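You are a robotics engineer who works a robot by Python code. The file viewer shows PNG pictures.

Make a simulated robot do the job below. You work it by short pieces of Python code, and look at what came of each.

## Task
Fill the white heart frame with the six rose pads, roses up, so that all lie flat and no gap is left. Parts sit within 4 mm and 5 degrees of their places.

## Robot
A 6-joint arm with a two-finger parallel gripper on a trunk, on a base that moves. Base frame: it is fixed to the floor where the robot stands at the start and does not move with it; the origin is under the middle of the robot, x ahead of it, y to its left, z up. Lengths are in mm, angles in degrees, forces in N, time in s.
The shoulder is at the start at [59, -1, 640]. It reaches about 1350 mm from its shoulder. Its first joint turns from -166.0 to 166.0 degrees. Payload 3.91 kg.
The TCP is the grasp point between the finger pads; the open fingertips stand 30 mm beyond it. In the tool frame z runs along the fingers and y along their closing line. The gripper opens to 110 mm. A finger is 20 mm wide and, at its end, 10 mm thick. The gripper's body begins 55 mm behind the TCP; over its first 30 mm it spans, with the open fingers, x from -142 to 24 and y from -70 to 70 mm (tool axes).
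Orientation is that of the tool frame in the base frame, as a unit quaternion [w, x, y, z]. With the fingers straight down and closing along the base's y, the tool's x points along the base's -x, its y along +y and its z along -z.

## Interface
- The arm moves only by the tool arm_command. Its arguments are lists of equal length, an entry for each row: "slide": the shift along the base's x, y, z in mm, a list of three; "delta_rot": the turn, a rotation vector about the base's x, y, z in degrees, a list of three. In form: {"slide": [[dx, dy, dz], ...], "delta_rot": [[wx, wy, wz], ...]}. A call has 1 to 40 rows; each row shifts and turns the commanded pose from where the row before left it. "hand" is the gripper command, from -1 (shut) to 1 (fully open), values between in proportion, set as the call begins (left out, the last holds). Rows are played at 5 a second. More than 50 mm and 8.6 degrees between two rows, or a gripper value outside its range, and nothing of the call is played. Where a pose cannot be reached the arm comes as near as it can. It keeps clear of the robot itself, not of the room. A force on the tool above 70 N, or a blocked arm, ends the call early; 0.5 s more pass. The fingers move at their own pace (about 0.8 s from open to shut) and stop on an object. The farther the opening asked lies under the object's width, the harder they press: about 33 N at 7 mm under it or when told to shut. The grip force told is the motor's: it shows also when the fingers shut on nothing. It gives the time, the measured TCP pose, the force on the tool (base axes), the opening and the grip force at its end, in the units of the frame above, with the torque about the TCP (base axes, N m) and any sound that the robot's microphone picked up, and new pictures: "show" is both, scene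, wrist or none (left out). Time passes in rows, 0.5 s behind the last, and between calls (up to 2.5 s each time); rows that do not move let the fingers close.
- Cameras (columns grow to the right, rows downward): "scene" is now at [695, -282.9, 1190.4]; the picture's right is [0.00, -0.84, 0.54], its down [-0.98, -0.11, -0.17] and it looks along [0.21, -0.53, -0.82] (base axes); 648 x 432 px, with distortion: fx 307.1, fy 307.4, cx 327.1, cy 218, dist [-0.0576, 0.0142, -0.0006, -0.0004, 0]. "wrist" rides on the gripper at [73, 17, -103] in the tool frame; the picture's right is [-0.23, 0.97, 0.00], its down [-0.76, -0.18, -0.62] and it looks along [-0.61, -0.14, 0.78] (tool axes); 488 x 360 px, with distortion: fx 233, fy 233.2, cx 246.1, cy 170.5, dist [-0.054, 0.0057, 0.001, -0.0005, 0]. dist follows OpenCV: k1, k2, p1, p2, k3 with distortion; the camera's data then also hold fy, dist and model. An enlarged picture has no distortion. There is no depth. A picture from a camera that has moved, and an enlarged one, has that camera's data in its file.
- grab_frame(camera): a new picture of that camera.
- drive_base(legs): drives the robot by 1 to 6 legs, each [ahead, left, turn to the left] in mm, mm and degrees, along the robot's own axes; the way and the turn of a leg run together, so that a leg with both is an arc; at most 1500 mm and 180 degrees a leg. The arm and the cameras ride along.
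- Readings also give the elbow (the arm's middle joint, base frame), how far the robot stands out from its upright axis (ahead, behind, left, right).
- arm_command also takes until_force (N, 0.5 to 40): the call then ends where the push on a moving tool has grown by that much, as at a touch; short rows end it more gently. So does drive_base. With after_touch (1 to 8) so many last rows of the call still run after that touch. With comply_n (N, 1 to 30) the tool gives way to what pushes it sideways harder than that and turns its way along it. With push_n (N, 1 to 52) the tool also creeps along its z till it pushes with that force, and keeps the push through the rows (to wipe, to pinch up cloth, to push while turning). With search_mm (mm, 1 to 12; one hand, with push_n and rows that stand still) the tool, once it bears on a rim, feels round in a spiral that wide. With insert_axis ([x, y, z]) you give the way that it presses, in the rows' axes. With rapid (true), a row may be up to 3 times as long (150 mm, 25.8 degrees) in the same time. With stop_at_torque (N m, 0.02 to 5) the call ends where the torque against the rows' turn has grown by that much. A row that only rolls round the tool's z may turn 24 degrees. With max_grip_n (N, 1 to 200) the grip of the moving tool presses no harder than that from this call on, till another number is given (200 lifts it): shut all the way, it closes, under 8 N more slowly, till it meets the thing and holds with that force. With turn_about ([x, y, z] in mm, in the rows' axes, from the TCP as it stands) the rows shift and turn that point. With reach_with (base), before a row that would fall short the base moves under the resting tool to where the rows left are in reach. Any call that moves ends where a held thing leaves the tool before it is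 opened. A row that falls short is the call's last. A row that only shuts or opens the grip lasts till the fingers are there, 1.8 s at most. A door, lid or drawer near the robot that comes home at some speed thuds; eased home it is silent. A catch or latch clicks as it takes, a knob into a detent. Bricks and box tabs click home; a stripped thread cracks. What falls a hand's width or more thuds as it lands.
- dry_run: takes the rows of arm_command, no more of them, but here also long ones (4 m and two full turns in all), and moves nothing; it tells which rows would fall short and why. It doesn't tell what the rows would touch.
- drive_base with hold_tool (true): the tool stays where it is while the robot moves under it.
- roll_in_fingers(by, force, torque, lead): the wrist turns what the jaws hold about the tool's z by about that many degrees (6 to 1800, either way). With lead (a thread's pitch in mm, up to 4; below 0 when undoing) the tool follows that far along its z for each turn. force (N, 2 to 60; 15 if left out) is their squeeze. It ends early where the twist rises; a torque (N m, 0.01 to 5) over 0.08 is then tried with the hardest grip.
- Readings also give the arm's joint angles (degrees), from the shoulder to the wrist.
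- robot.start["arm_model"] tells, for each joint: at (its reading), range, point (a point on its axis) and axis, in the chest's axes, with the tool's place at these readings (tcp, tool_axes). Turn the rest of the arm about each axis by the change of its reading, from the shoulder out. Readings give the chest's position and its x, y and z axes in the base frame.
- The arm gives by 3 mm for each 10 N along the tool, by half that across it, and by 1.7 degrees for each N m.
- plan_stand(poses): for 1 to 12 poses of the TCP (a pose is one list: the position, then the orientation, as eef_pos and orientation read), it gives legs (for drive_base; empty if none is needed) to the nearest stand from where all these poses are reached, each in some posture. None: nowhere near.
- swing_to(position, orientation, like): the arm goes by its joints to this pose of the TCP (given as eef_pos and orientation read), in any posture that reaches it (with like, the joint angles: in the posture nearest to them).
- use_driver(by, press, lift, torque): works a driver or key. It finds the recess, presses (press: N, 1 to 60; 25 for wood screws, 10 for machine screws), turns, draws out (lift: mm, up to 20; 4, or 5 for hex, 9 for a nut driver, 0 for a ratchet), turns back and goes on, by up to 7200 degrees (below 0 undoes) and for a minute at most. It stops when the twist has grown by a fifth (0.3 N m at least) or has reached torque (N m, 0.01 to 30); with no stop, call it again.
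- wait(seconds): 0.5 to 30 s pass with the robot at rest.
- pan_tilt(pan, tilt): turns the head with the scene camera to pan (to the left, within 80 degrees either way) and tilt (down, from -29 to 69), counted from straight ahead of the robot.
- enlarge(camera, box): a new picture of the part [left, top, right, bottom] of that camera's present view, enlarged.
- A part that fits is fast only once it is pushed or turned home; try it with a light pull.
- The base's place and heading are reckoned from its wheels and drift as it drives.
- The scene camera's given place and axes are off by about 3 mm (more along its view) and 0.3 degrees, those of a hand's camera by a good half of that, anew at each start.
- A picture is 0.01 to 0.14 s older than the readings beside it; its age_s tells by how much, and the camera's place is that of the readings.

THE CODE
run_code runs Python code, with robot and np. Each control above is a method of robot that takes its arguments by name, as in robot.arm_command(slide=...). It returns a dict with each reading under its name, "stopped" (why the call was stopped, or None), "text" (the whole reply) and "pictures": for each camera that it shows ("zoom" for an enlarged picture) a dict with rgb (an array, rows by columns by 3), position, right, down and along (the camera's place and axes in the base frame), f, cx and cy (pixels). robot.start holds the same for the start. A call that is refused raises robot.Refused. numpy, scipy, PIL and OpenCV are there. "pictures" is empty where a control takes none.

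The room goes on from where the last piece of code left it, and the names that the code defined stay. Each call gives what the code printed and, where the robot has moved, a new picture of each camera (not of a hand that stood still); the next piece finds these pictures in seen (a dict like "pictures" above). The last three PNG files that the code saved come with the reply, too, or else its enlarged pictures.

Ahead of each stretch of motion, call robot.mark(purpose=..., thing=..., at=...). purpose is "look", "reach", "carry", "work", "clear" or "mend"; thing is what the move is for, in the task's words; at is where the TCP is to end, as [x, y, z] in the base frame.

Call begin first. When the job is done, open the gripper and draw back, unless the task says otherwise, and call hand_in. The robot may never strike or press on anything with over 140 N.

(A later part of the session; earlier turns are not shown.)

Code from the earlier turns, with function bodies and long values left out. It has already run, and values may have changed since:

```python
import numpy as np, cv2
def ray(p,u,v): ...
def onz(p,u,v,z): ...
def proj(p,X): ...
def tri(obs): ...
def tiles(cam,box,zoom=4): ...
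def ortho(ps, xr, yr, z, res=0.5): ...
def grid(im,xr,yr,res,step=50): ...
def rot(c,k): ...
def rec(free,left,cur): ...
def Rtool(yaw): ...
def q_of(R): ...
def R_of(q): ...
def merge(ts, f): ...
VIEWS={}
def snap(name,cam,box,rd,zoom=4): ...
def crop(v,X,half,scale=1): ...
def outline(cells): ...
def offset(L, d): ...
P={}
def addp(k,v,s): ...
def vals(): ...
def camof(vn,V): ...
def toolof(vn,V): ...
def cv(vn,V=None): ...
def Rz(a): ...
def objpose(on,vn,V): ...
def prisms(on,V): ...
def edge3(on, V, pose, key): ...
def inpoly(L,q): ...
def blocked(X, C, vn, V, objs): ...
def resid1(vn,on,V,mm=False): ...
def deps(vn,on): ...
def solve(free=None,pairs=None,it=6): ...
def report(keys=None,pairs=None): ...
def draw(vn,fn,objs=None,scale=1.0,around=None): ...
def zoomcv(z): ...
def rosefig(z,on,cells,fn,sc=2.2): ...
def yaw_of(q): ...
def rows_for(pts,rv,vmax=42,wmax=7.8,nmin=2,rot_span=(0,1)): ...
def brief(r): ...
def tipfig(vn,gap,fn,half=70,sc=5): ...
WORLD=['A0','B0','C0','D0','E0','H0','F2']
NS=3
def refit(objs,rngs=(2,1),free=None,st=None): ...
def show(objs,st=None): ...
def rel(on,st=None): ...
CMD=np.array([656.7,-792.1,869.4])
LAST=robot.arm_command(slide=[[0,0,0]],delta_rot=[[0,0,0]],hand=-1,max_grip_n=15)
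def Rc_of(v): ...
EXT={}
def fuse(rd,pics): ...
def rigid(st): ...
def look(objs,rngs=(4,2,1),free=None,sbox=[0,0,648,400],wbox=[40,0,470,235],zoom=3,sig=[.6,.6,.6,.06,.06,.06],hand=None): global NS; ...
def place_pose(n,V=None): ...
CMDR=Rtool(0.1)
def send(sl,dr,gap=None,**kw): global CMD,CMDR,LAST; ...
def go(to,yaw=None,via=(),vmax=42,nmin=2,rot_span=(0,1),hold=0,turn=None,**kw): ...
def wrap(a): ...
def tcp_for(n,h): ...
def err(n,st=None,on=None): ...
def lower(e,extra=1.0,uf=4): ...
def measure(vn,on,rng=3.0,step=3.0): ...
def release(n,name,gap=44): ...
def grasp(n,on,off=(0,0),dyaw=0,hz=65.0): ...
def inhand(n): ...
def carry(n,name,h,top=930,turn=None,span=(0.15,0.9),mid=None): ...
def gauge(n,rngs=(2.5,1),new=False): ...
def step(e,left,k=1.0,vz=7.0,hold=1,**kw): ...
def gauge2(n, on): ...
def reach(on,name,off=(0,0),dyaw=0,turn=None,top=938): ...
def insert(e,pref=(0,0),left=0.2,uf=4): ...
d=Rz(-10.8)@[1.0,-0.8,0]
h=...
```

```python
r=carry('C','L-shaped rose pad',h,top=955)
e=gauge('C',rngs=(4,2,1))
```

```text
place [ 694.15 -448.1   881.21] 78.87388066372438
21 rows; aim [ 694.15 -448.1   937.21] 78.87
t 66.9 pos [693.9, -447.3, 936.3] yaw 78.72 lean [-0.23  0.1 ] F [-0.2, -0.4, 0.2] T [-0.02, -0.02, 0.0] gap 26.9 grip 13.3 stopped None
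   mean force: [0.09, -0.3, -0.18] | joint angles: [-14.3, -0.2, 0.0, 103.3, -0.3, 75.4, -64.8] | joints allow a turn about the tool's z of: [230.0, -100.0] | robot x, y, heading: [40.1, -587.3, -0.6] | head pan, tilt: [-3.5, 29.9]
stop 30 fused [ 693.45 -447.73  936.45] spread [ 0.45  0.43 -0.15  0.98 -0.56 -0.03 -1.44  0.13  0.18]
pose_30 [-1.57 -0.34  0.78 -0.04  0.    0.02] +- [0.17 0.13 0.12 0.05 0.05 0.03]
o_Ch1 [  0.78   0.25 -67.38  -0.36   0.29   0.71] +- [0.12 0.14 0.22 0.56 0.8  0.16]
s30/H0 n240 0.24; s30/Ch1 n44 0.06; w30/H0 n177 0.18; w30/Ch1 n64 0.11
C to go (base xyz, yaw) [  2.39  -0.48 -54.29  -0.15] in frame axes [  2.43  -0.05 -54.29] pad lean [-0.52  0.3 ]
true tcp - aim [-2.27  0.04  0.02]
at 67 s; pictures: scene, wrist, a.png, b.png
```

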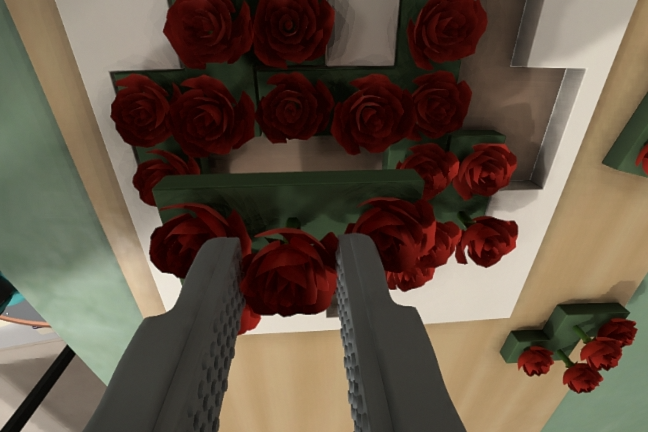

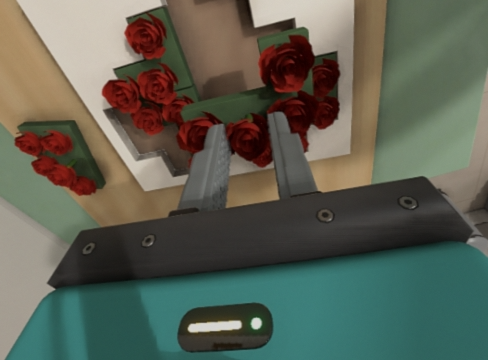

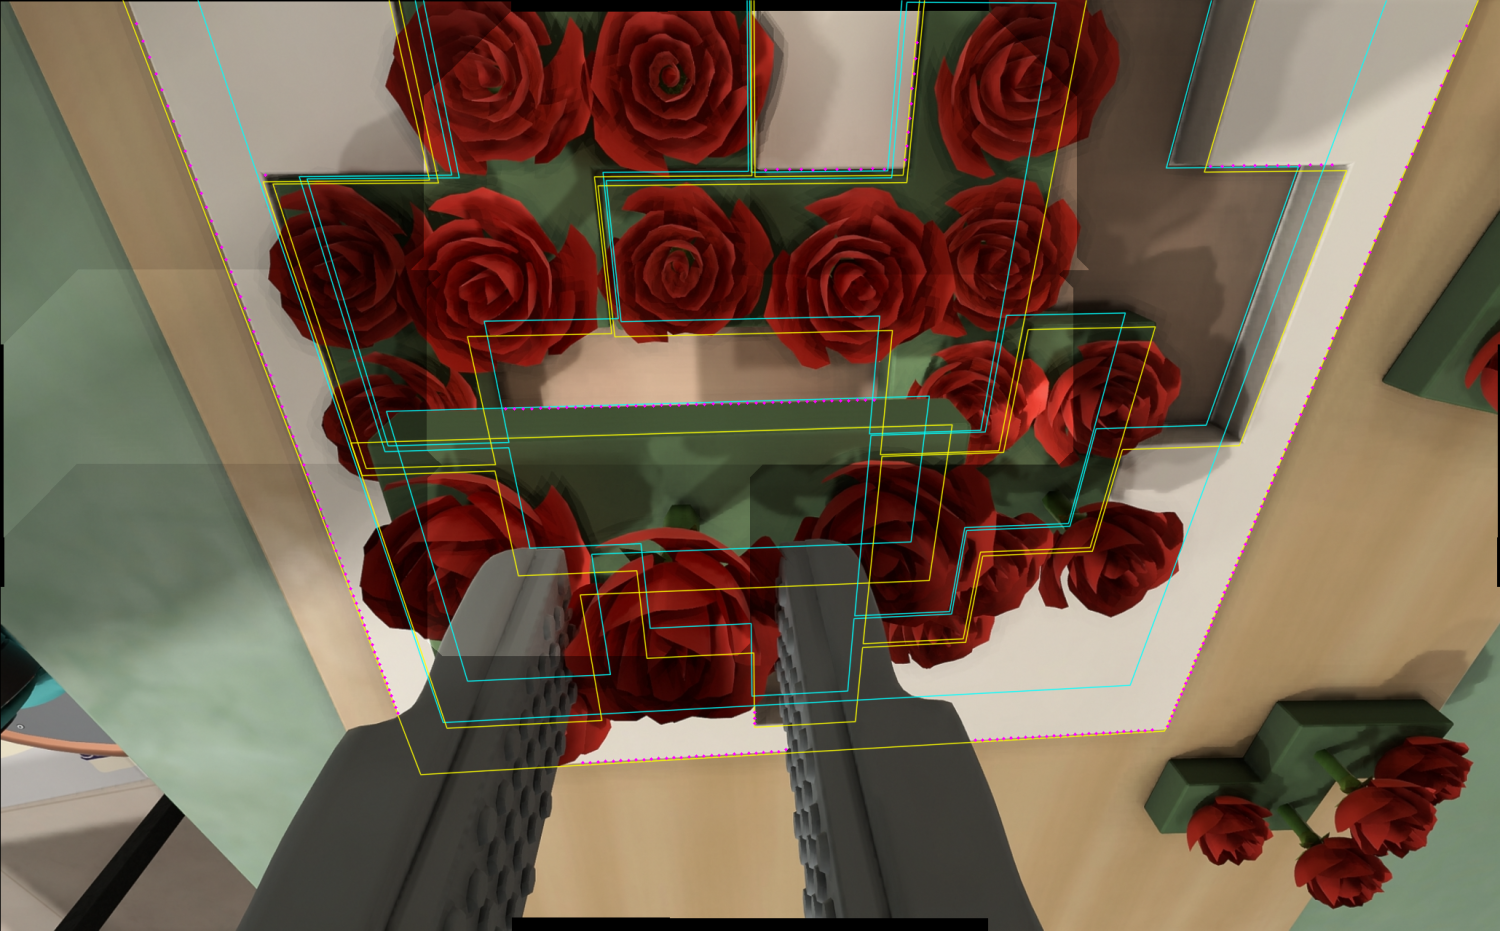

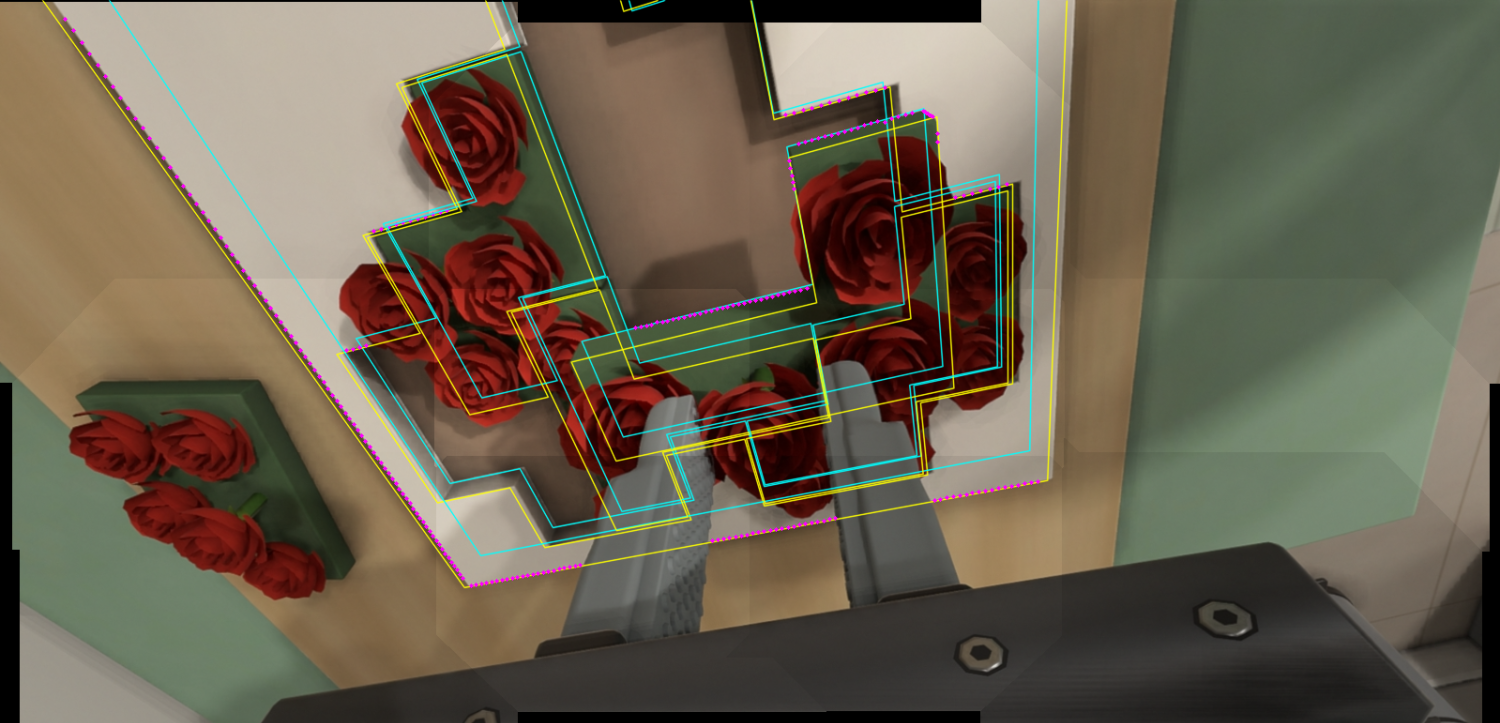

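```python
Rt=R_of(LAST['orientation'])
for c in ('scene','wrist'):
    v=seen[c];print(c,Rt.inv().apply(v['position']-np.array(LAST['eef_pos'])),np.degrees((Rt.inv()*Rc_of(v)).as_rotvec()),'was',EXT[c][0],np.degrees(EXT[c][1].as_rotvec()))
st=str(NS)
addp('cam_sceneB',P['cam_scene'][0],[3,3,3,1.5,1.5,1.5]);VIEWS['s'+st]['cam']='sceneB'
addp('o_Ch1',P['o_Ch'][0],[.5,.5,.5,1,1,1]);P['pose_'+st][2][:]=[1.5,1.5,1.5,.15,.15,.15]
refit(['H0','Ch1'],rngs=(5,4,3,2,1,1),free=['cam_sceneB','o_Ch1'])
print(P['cam_scene'][0],P['o_Ch'][0]);e=err('C',on='Ch1');show(['H0','Ch1','F1','E1','D1'])
```

```text
scene [-61.05  -5.83 -40.34] [-20.62  25.89 -86.89] was [-61.99  -4.49 -41.12] [-20.62  26.11 -86.86]
wrist [  74.15   18.53 -103.21] [-27.55 -34.72  98.81] was [  73.95   17.21 -104.68] [-27.33 -34.59  98.66]
pose_30 [ 0.43 -0.68  0.22  0.04 -0.02  0.04] +- [0.22 0.19 0.21 0.1  0.09 0.04]
cam_sceneB [ 3.75 -1.73 -3.61  0.12  0.1  -0.29] +- [0.35 0.37 0.26 0.11 0.13 0.06]
o_Ch1 [  0.25  -0.2  -65.47   0.01  -0.29   0.28] +- [0.11 0.11 0.28 0.41 0.59 0.15]
s30/H0 n254 0.03; s30/Ch1 n49 0.03; w30/H0 n245 0.02; w30/Ch1 n70 0.04
[ 2.18 -4.2  -3.52  0.11  0.15 -0.23] [  0.4   -0.17 -65.65  -0.    -0.07   0.36]
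C to go (base xyz, yaw) [  0.04   0.39 -55.64   0.26] in frame axes [ -0.05   0.36 -55.64] pad lean [-0.17 -0.36]
at 67 s; pictures: a.png, b.png
```

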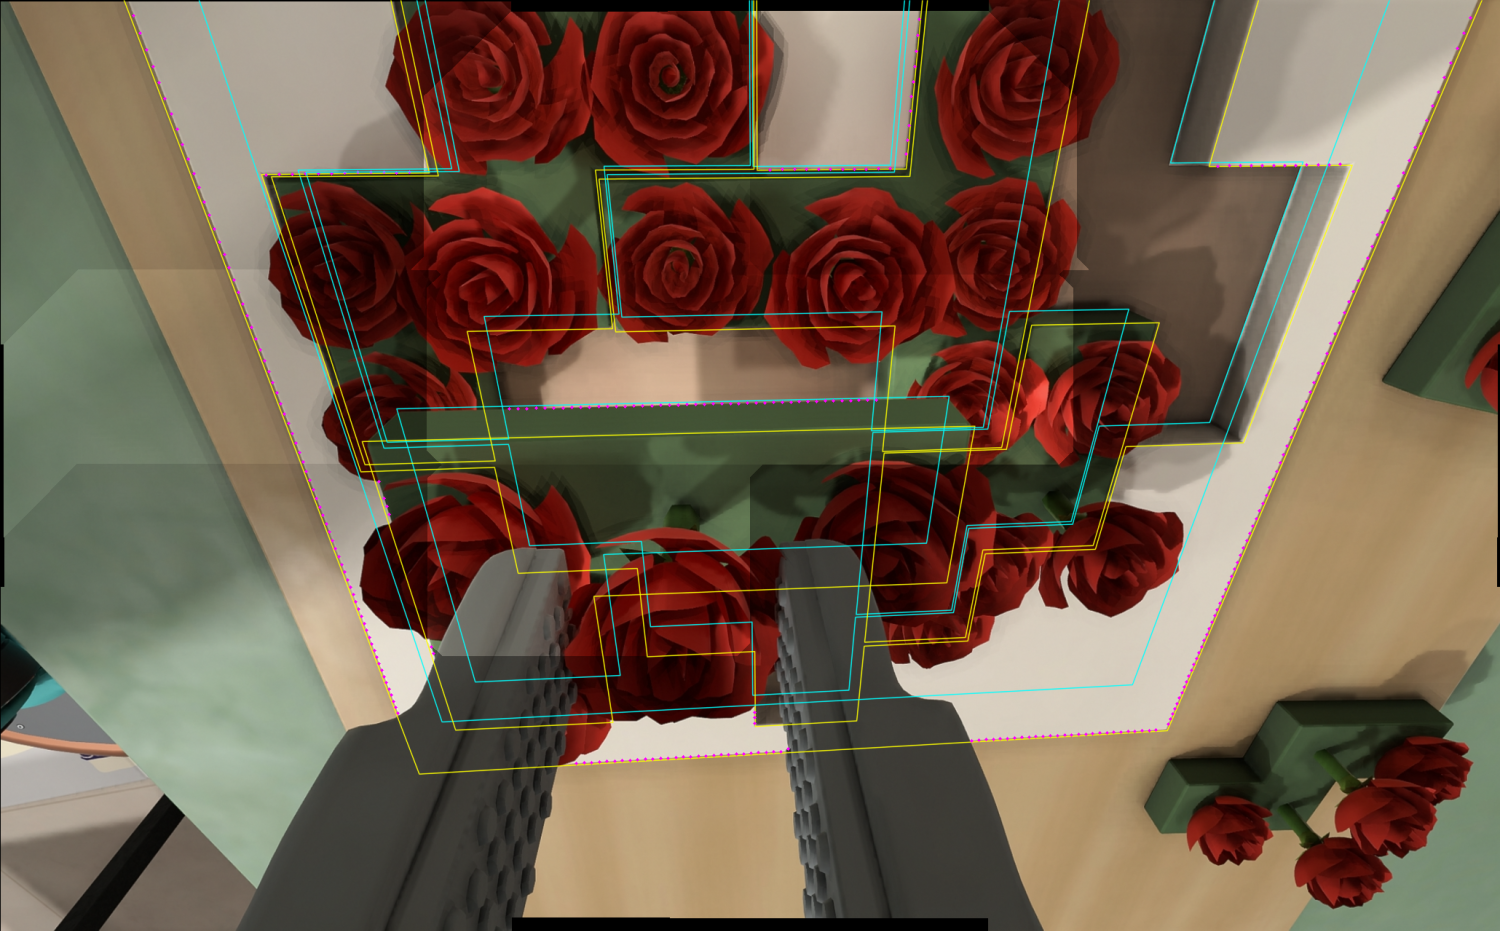

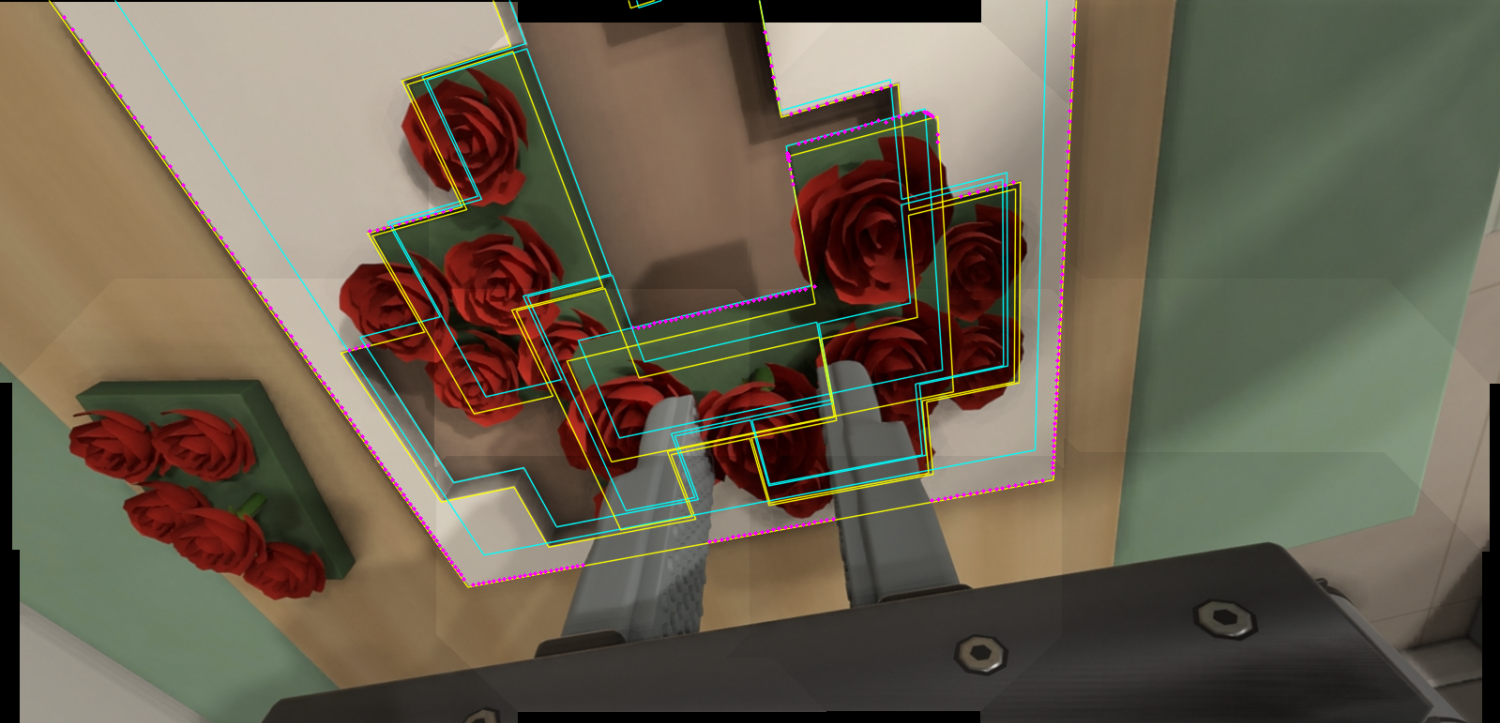

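```python
SCAM='sceneB'
def look(objs,rngs=(4,2,1),free=None,sbox=[0,0,648,400],wbox=[40,0,470,235],zoom=3,sig=[.8,.8,.8,.1,.1,.1],hand=None):
    global NS
    NS+=1;st=str(NS);addp('pose_'+st,np.zeros(6),sig)
    for n,cam,box in (('s','scene',sbox),('w','wrist',wbox)):
        v=snap(n+st,cam,box,LAST,zoom);v['stop']=st;v['objs']=list(WORLD)+([hand] if hand else [])
    rigid(st);VIEWS['s'+st]['cam']=SCAM;refit(objs,rngs,free);return st
for k in list(VIEWS):
    if k[1:].isdigit() and int(k[1:])<NS-1: VIEWS[k].pop('flt',None)
ee=e.copy();ee[:2]+=(Rz(-10.8)@[0.2,-0.17,0])[:2]
r=step(ee,16.5,k=0.6,vz=10,hold=2,until_force=5)
e=gauge2('C','Ch1')
```

```text
8 rows; aim [ 694.27 -447.99  898.07] 79.03
t 69.2 pos [694.0, -446.6, 897.1] yaw 78.72 lean [-0.23  0.1 ] F [0.4, -0.9, -0.7] T [0.0, 0.0, 0.01] gap 26.9 grip 13.1 stopped None
   mean force: [0.3, 0.07, -0.16] | joint angles: [-14.2, 0.6, 0.0, 106.8, -0.3, 71.2, -64.8] | joints allow a turn about the tool's z of: [230.0, -100.0] | robot x, y, heading: [40.1, -587.3, -0.6] | head pan, tilt: [-3.5, 29.9]
stop 31 fused [ 694.19 -447.63  896.68] spread [-0.19  1.03  0.42 -0.05 -0.77  0.06  0.24 -0.26 -0.48]
pose_31 [-0.72 -0.89  0.29  0.02 -0.05  0.01] +- [0.1  0.08 0.08 0.05 0.05 0.03]
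s31/H0 n202 0.03; w31/H0 n229 0.05
C to go (base xyz, yaw) [  0.44   0.53 -15.95   0.27] in frame axes [  0.33   0.6  -15.95] pad lean [-0.18 -0.33]
true tcp - aim [-0.79 -0.53 -1.09]
at 69 s; pictures: scene, wrist, a.png, b.png
```

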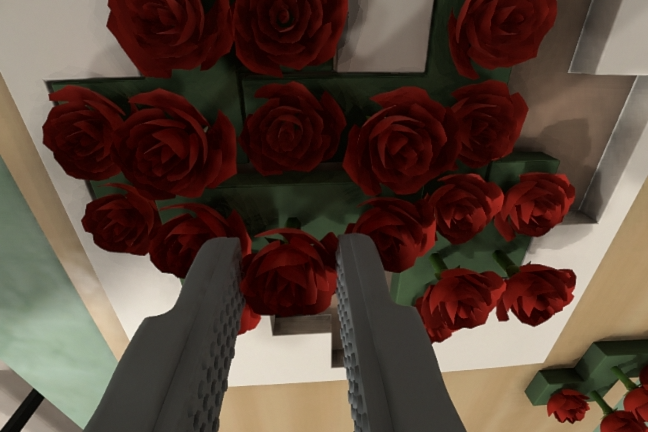

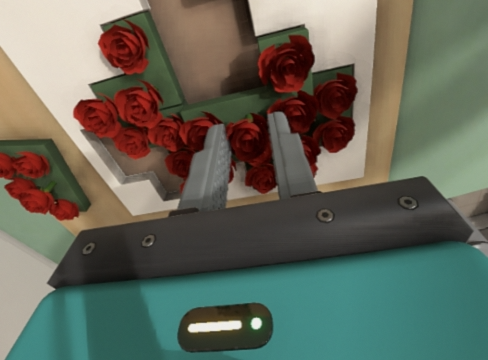

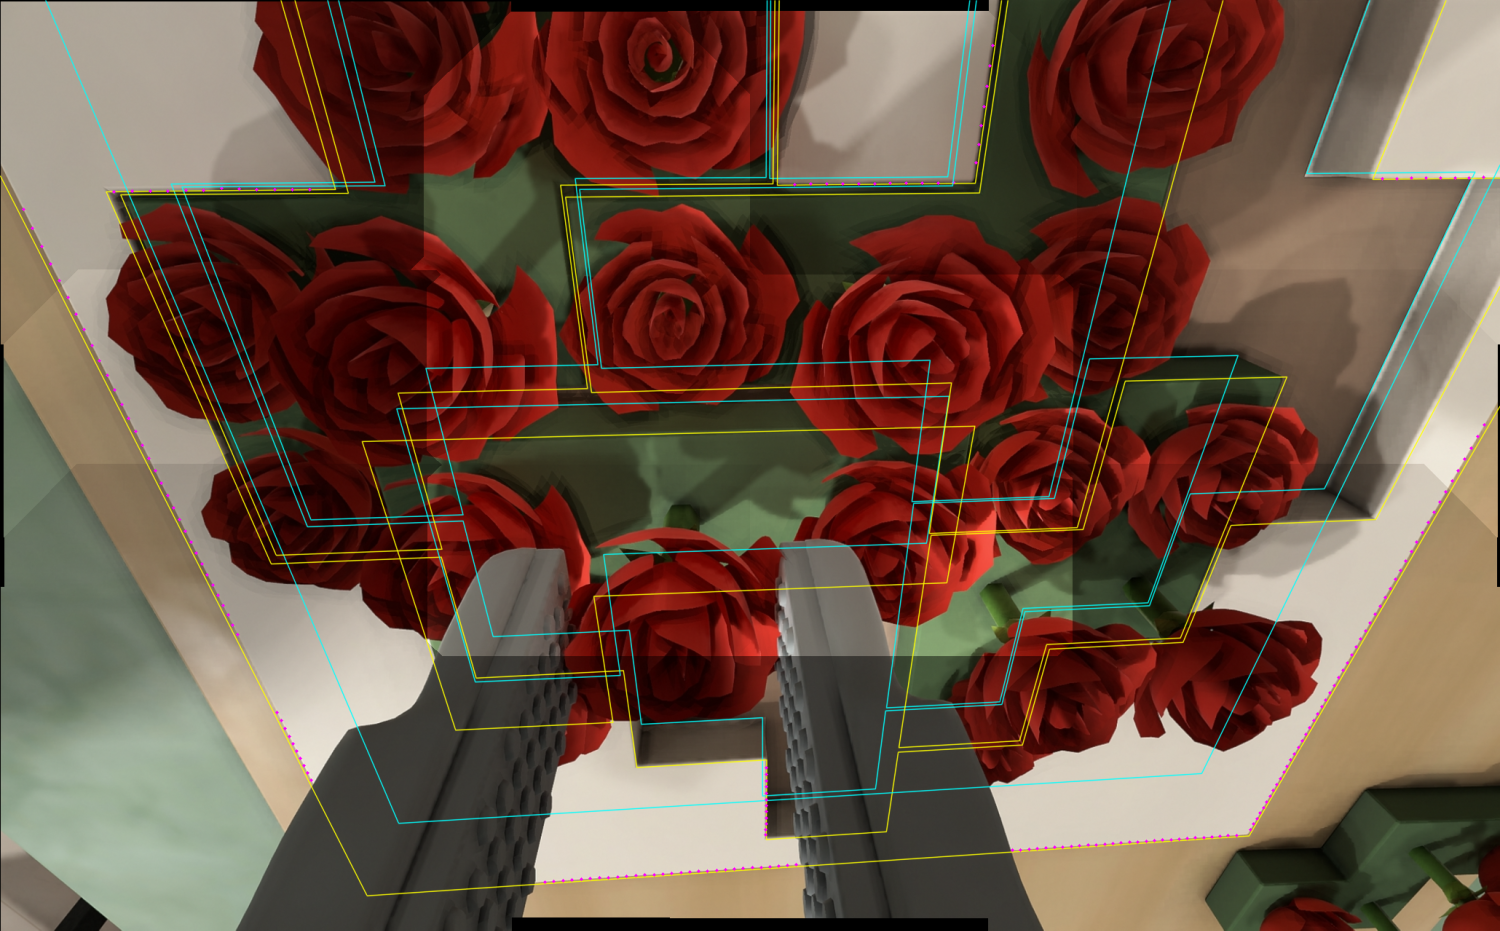

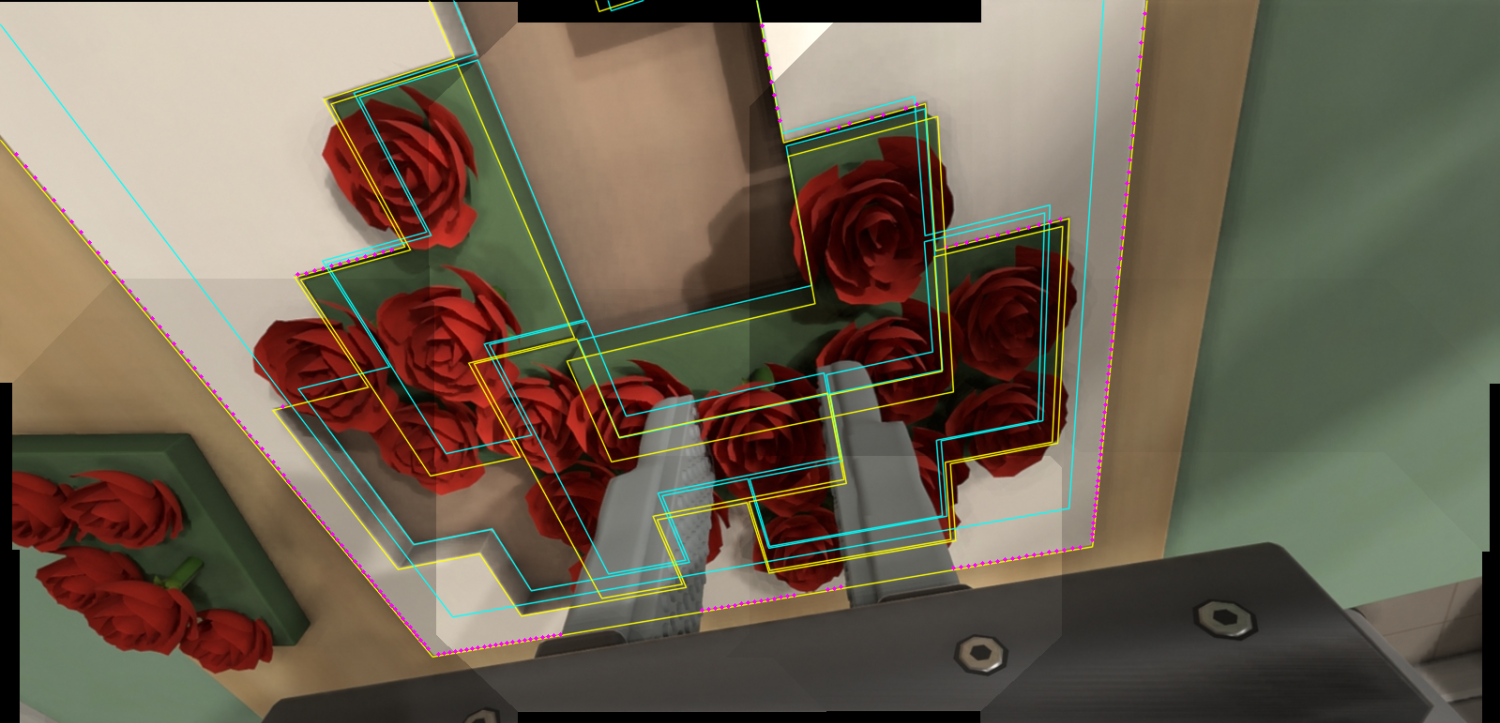

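```python
BM=np.array([-0.3,-0.3,-0.7])
r=insert(e,pref=(0.2,-0.1))
e=gauge2('C','Ch1')
```

```text
9 rows; aim [ 694.64 -447.71  882.12] 79.29
t 71.2 pos [694.1, -447.6, 881.7] yaw 79.29 lean [-0.18 -0.15] F [-0.5, -0.8, -0.4] T [0.0, 0.02, 0.01] gap 26.9 grip 12.8 stopped None
   joint angles: [-14.3, 1.1, 0.0, 107.9, -0.3, 69.7, -65.3] | joints allow a turn about the tool's z of: [230.0, -100.0] | robot x, y, heading: [40.1, -587.3, -0.6] | head pan, tilt: [-3.5, 29.9]
stop 32 fused [ 694.45 -447.41  881.65] spread [-0.35 -0.19  0.05  0.64 -0.51 -0.37 -0.29  0.71  0.32]
pose_32 [-0.2  -0.7   0.01 -0.02 -0.04 -0.03] +- [0.11 0.07 0.09 0.06 0.05 0.03]
s32/H0 n131 0.03; w32/H0 n159 0.09
C to go (base xyz, yaw) [-0.32  0.09 -0.63 -0.24] in frame axes [-0.33  0.03 -0.63] pad lean [-0.15 -0.35]
true tcp - aim [-0.39 -0.4  -0.47]
at 71 s; pictures: scene, wrist, a.png, b.png
```

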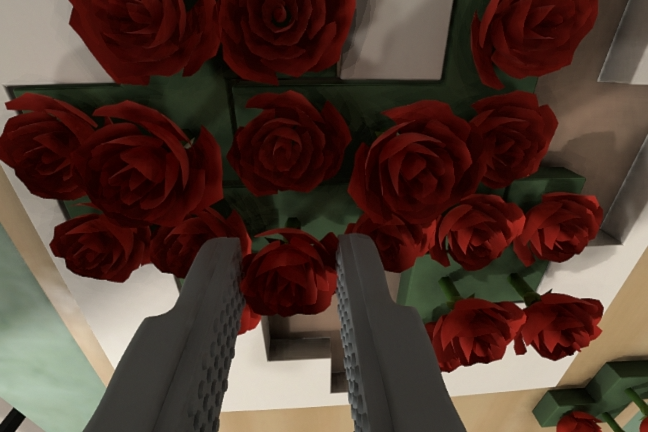

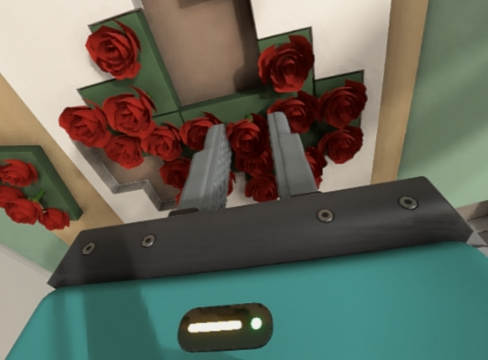

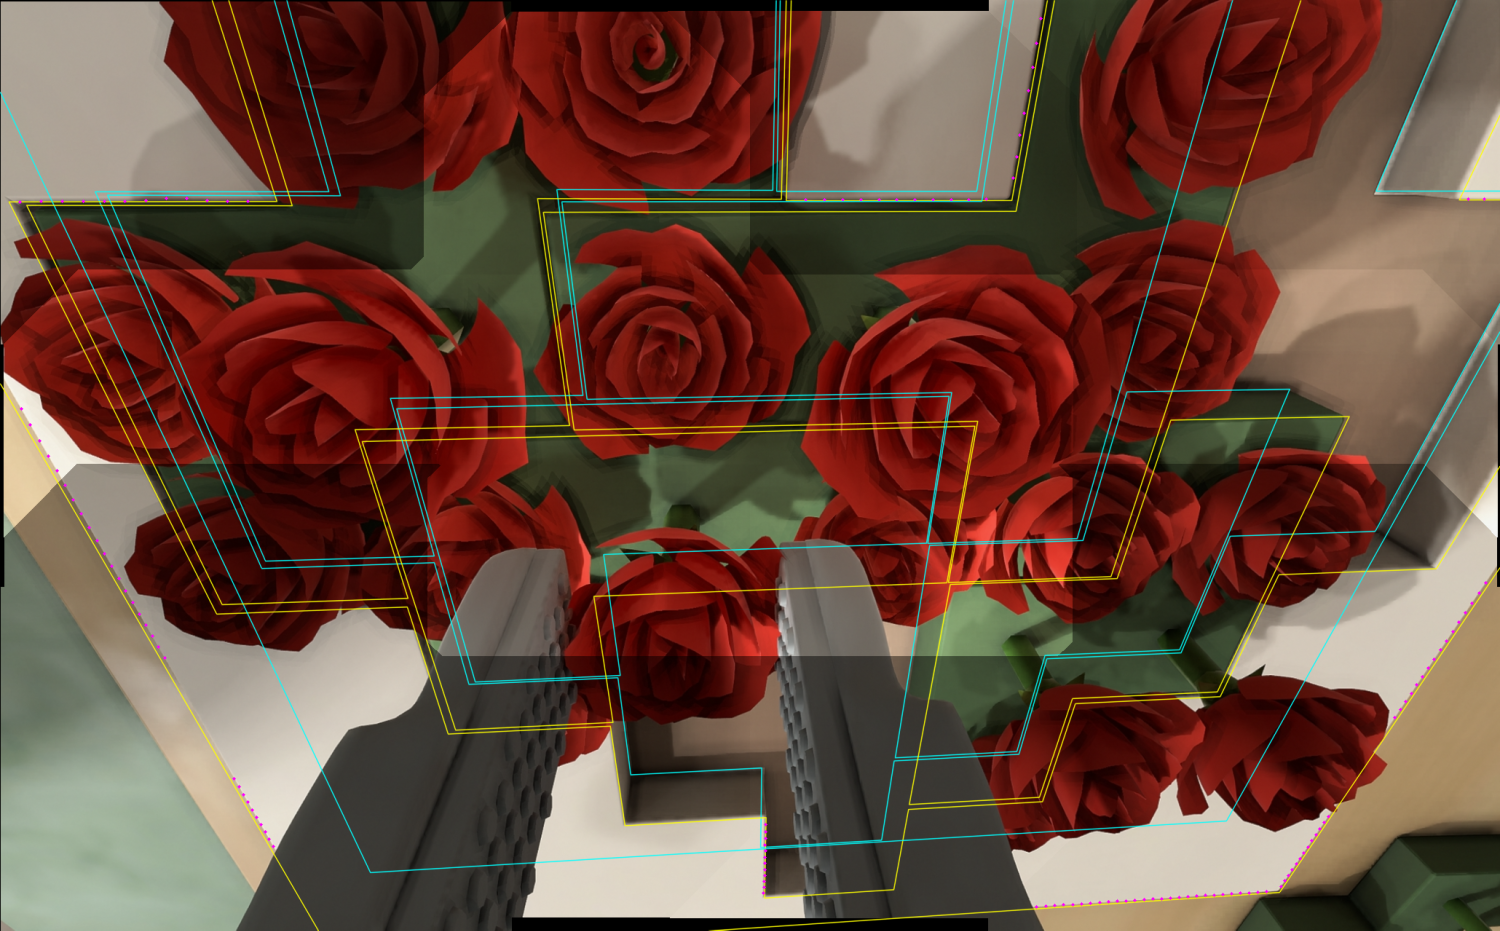

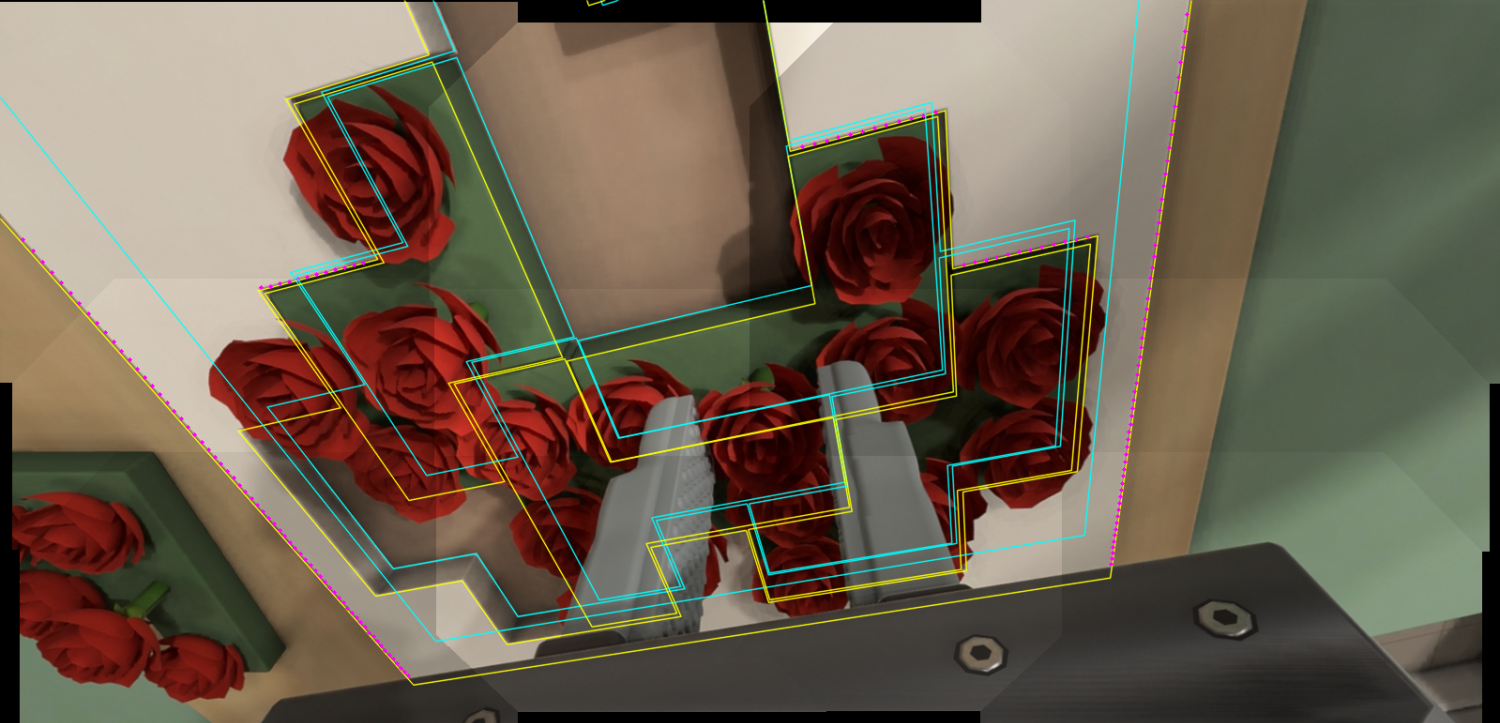

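```python
d=Rz(-10.8)@[-0.45,0.25,0]
r=send([[d[0],d[1],-0.5]],[[0,0,0]])
e=release('C','L-shaped rose pad',gap=42)
reach('A0','P-shaped rose pad',dyaw=90)
```

```text
1 rows; aim [ 694.24 -447.38  881.62] 79.29
t 71.4 pos [694.0, -447.6, 881.7] yaw 79.29 lean [-0.18 -0.15] F [0.0, -0.7, -0.4] T [0.0, -0.03, -0.04] gap 26.9 grip 13.1 stopped None
   joint angles: [-14.3, 1.1, 0.0, 107.9, -0.3, 69.7, -65.3] | joints allow a turn about the tool's z of: [230.0, -100.0] | robot x, y, heading: [40.1, -587.3, -0.6] | head pan, tilt: [-3.5, 29.9]
1 rows; aim [ 694.24 -447.38  881.62] 79.29
t 72.0 pos [693.4, -446.9, 882.2] yaw 79.29 lean [-0.09 -0.07] F [0.3, 0.2, -0.5] T [-0.02, -0.02, -0.02] gap 41.6 grip 0.0 stopped None
   mean force: [0.06, 0.1, -0.06] | joint angles: [-14.4, 1.0, 0.0, 107.9, -0.3, 69.7, -65.1] | joints allow a turn about the tool's z of: [230.0, -100.0] | robot x, y, heading: [40.1, -587.3, -0.6] | head pan, tilt: [-3.5, 29.9]
stop 33 fused [ 693.55 -446.76  881.94] spread [-0.15 -0.14  0.26  0.69 -0.18 -0.51 -0.54  0.32  0.25]
pose_33 [ 0.03 -0.3  -0.25 -0.05 -0.03 -0.08] +- [0.08 0.06 0.06 0.05 0.04 0.02]
o_C1 [ 694.76 -447.47   79.72] +- [0.13 0.11 0.16]
s33/H0 n108 0.08; s33/F1 n14 0.22; s33/E1 n10 0.14; s33/D1 n27 0.13; w33/H0 n166 0.11; w33/F1 n1 0.05; w33/E1 n14 0.19; w33/D1 n72 0.07; w33/C1 n47 0.04
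C to go (base xyz, yaw) [-0.37 -0.28 -0.   -0.49] in frame axes [-0.31 -0.34  0.  ] pad lean [ 0. -0.]
11 rows; aim [ 920.44 -456.02  903.45] 66.48
t 74.6 pos [920.0, -454.9, 903.1] yaw 66.49 lean [-0.06  0.1 ] F [-0.1, 0.0, -0.5] T [0.03, -0.01, -0.02] gap 41.6 grip 0.0 stopped None
   joint angles: [-9.9, 21.5, 0.0, 78.4, -0.4, 78.7, -56.9] | joints allow a turn about the tool's z of: [230.0, -110.0] | robot x, y, heading: [40.0, -587.3, -0.6] | head pan, tilt: [-3.5, 29.9]
stop 34 fused [ 919.59 -455.32  903.  ] spread [ 0.41  0.42  0.1   0.58 -0.61  0.02 -1.    0.19 -0.12]
pose_34 [ 0.38 -0.77  0.03 -0.02  0.   -0.01] +- [0.22 0.21 0.16 0.1  0.1  0.09]
o_A0 [ 920.42 -456.01  -23.45] +- [0.15 0.14 0.12]
s34/A0 n81 0.06; w34/A0 n77 0.09
pad in tool [  0.48  -0.27 -95.58   0.06  -0.16 -89.91]
at 75 s; pictures: scene, wrist, a.png, b.png
```

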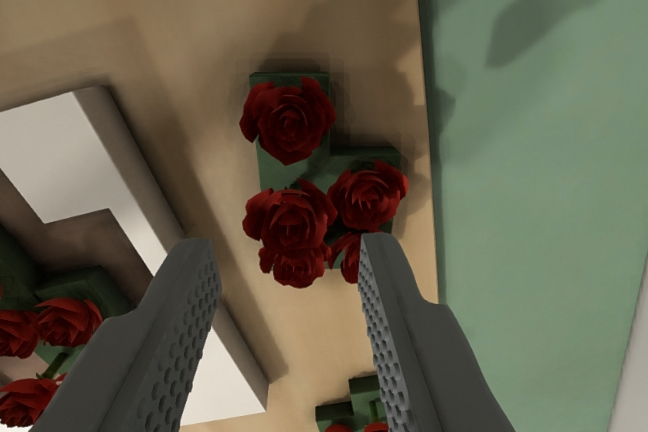

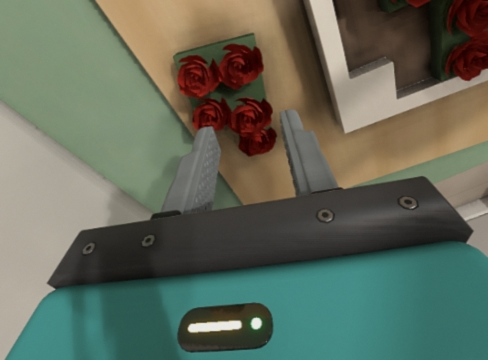

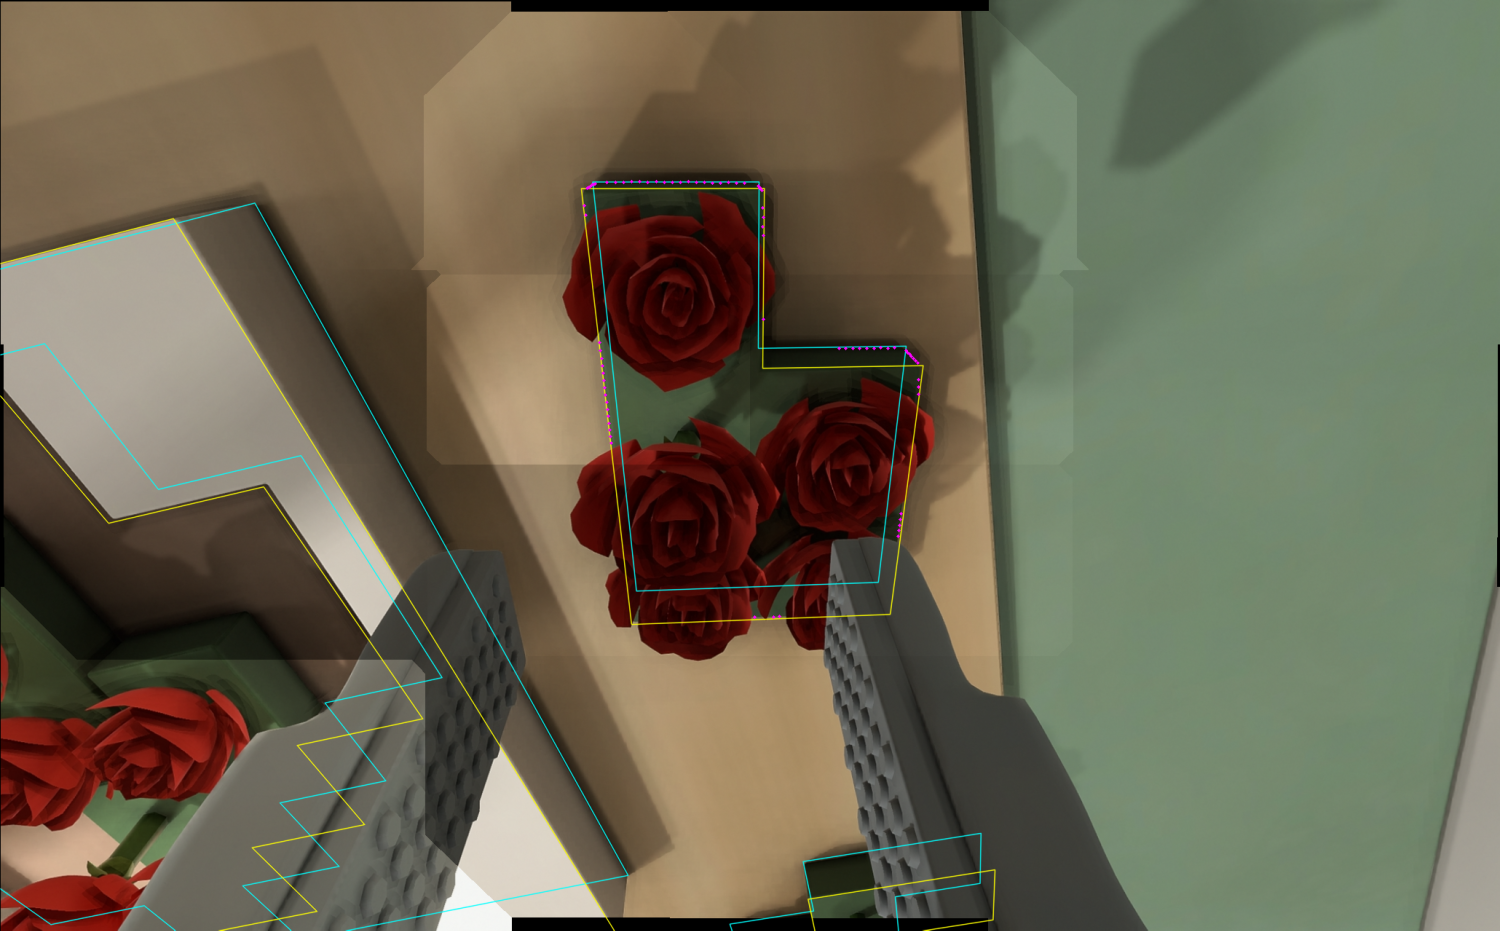

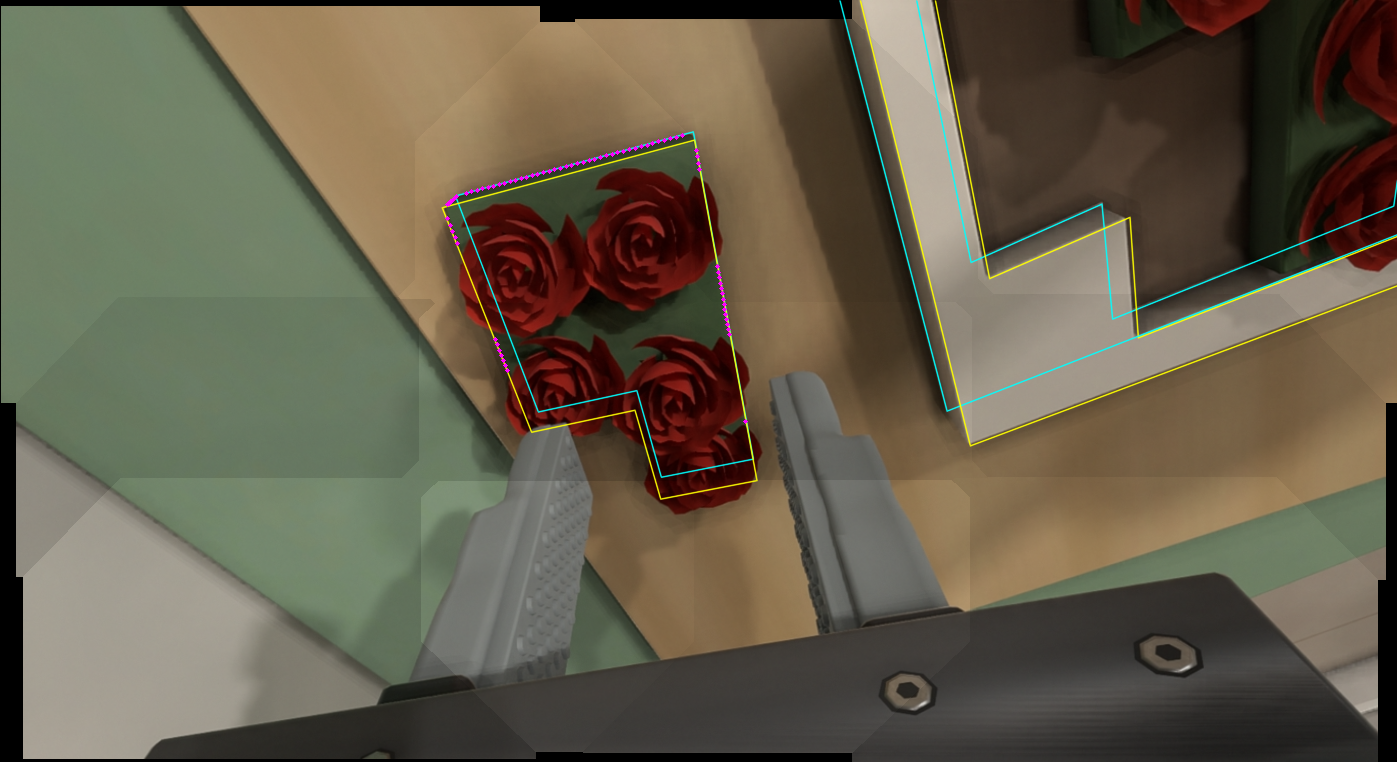

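```python
h=grasp('A','A0',dyaw=90,hz=65.8)
if h is not None:
    h=inhand('A');show(['Ah'])
    p,ty=tcp_for('A',h);print(p,ty);tn=ty-yaw_of(q_of(CMDR));print(tn)
    print(robot.dry_run(slide=[[0,0,80],list((p+[0,0,56]-CMD-[0,0,80])/2),list((p+[0,0,56]-CMD-[0,0,80])/2),[0,0,-56]],delta_rot=[[0,0,0],[0,0,tn/2],[0,0,tn/2],[0,0,0]])['text'])
```

```text
5 rows; aim [ 920.66 -455.97  873.25] 66.55
t 76.5 pos [920.5, -456.3, 871.7] yaw 66.59 lean [-0.13  0.19] F [0.2, 0.4, -0.1] T [-0.02, -0.02, -0.01] gap 41.6 grip 0.1 stopped None
   joint angles: [-10.0, 21.9, 0.0, 81.0, -0.4, 75.6, -56.9] | joints allow a turn about the tool's z of: [230.0, -110.0] | robot x, y, heading: [40.1, -587.3, -0.6] | head pan, tilt: [-3.5, 29.9]
stop 35 fused [ 920.43 -455.46  872.3 ] spread [ 0.07 -0.84 -0.6   0.12 -0.11 -0.1  -0.19  0.95  0.7 ]
pose_35 [-0.1  -0.34 -0.07  0.01  0.   -0.03] +- [0.11 0.11 0.13 0.09 0.1  0.07]
s35/A0 n74 0.06; w35/A0 n78 0.08
pad in tool [ -0.06  -0.04 -64.78   0.11  -0.12 -89.93]
1 rows; aim [ 920.66 -455.97  873.25] 66.55
t 77.7 pos [920.1, -456.0, 871.8] yaw 66.49 lean [-0.06  0.1 ] F [0.4, -0.1, 0.3] T [0.05, -0.03, -0.03] gap 26.7 grip 13.0 stopped None
   mean force: [-0.07, -0.19, 0.05] | joint angles: [-9.9, 21.9, 0.0, 81.0, -0.2, 75.7, -57.0] | joints allow a turn about the tool's z of: [230.0, -110.0] | robot x, y, heading: [40.1, -587.3, -0.6] | head pan, tilt: [-3.5, 29.9]
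stop 36 fused [ 919.6  -455.29  872.27] spread [ 0.5  -0.71 -0.47  0.6  -0.07  0.13 -1.11  0.78  0.34]
pose_36 [ 0.  0.  0. -0. -0. -0.] +- [0.8 0.8 0.8 0.1 0.1 0.1]
o_Ah [ -0.74  -0.3  -64.74  -0.48   0.09 -89.95] +- [0.06 0.07 0.27 0.47 0.35 0.09]
s36/Ah n72 0.06; w36/Ah n76 0.07
[ 714.02 -517.37  880.28] -100.81509765232181
-167.36561897049546
every row is in reach
at 78 s; pictures: scene, wrist, a.png, b.png
```

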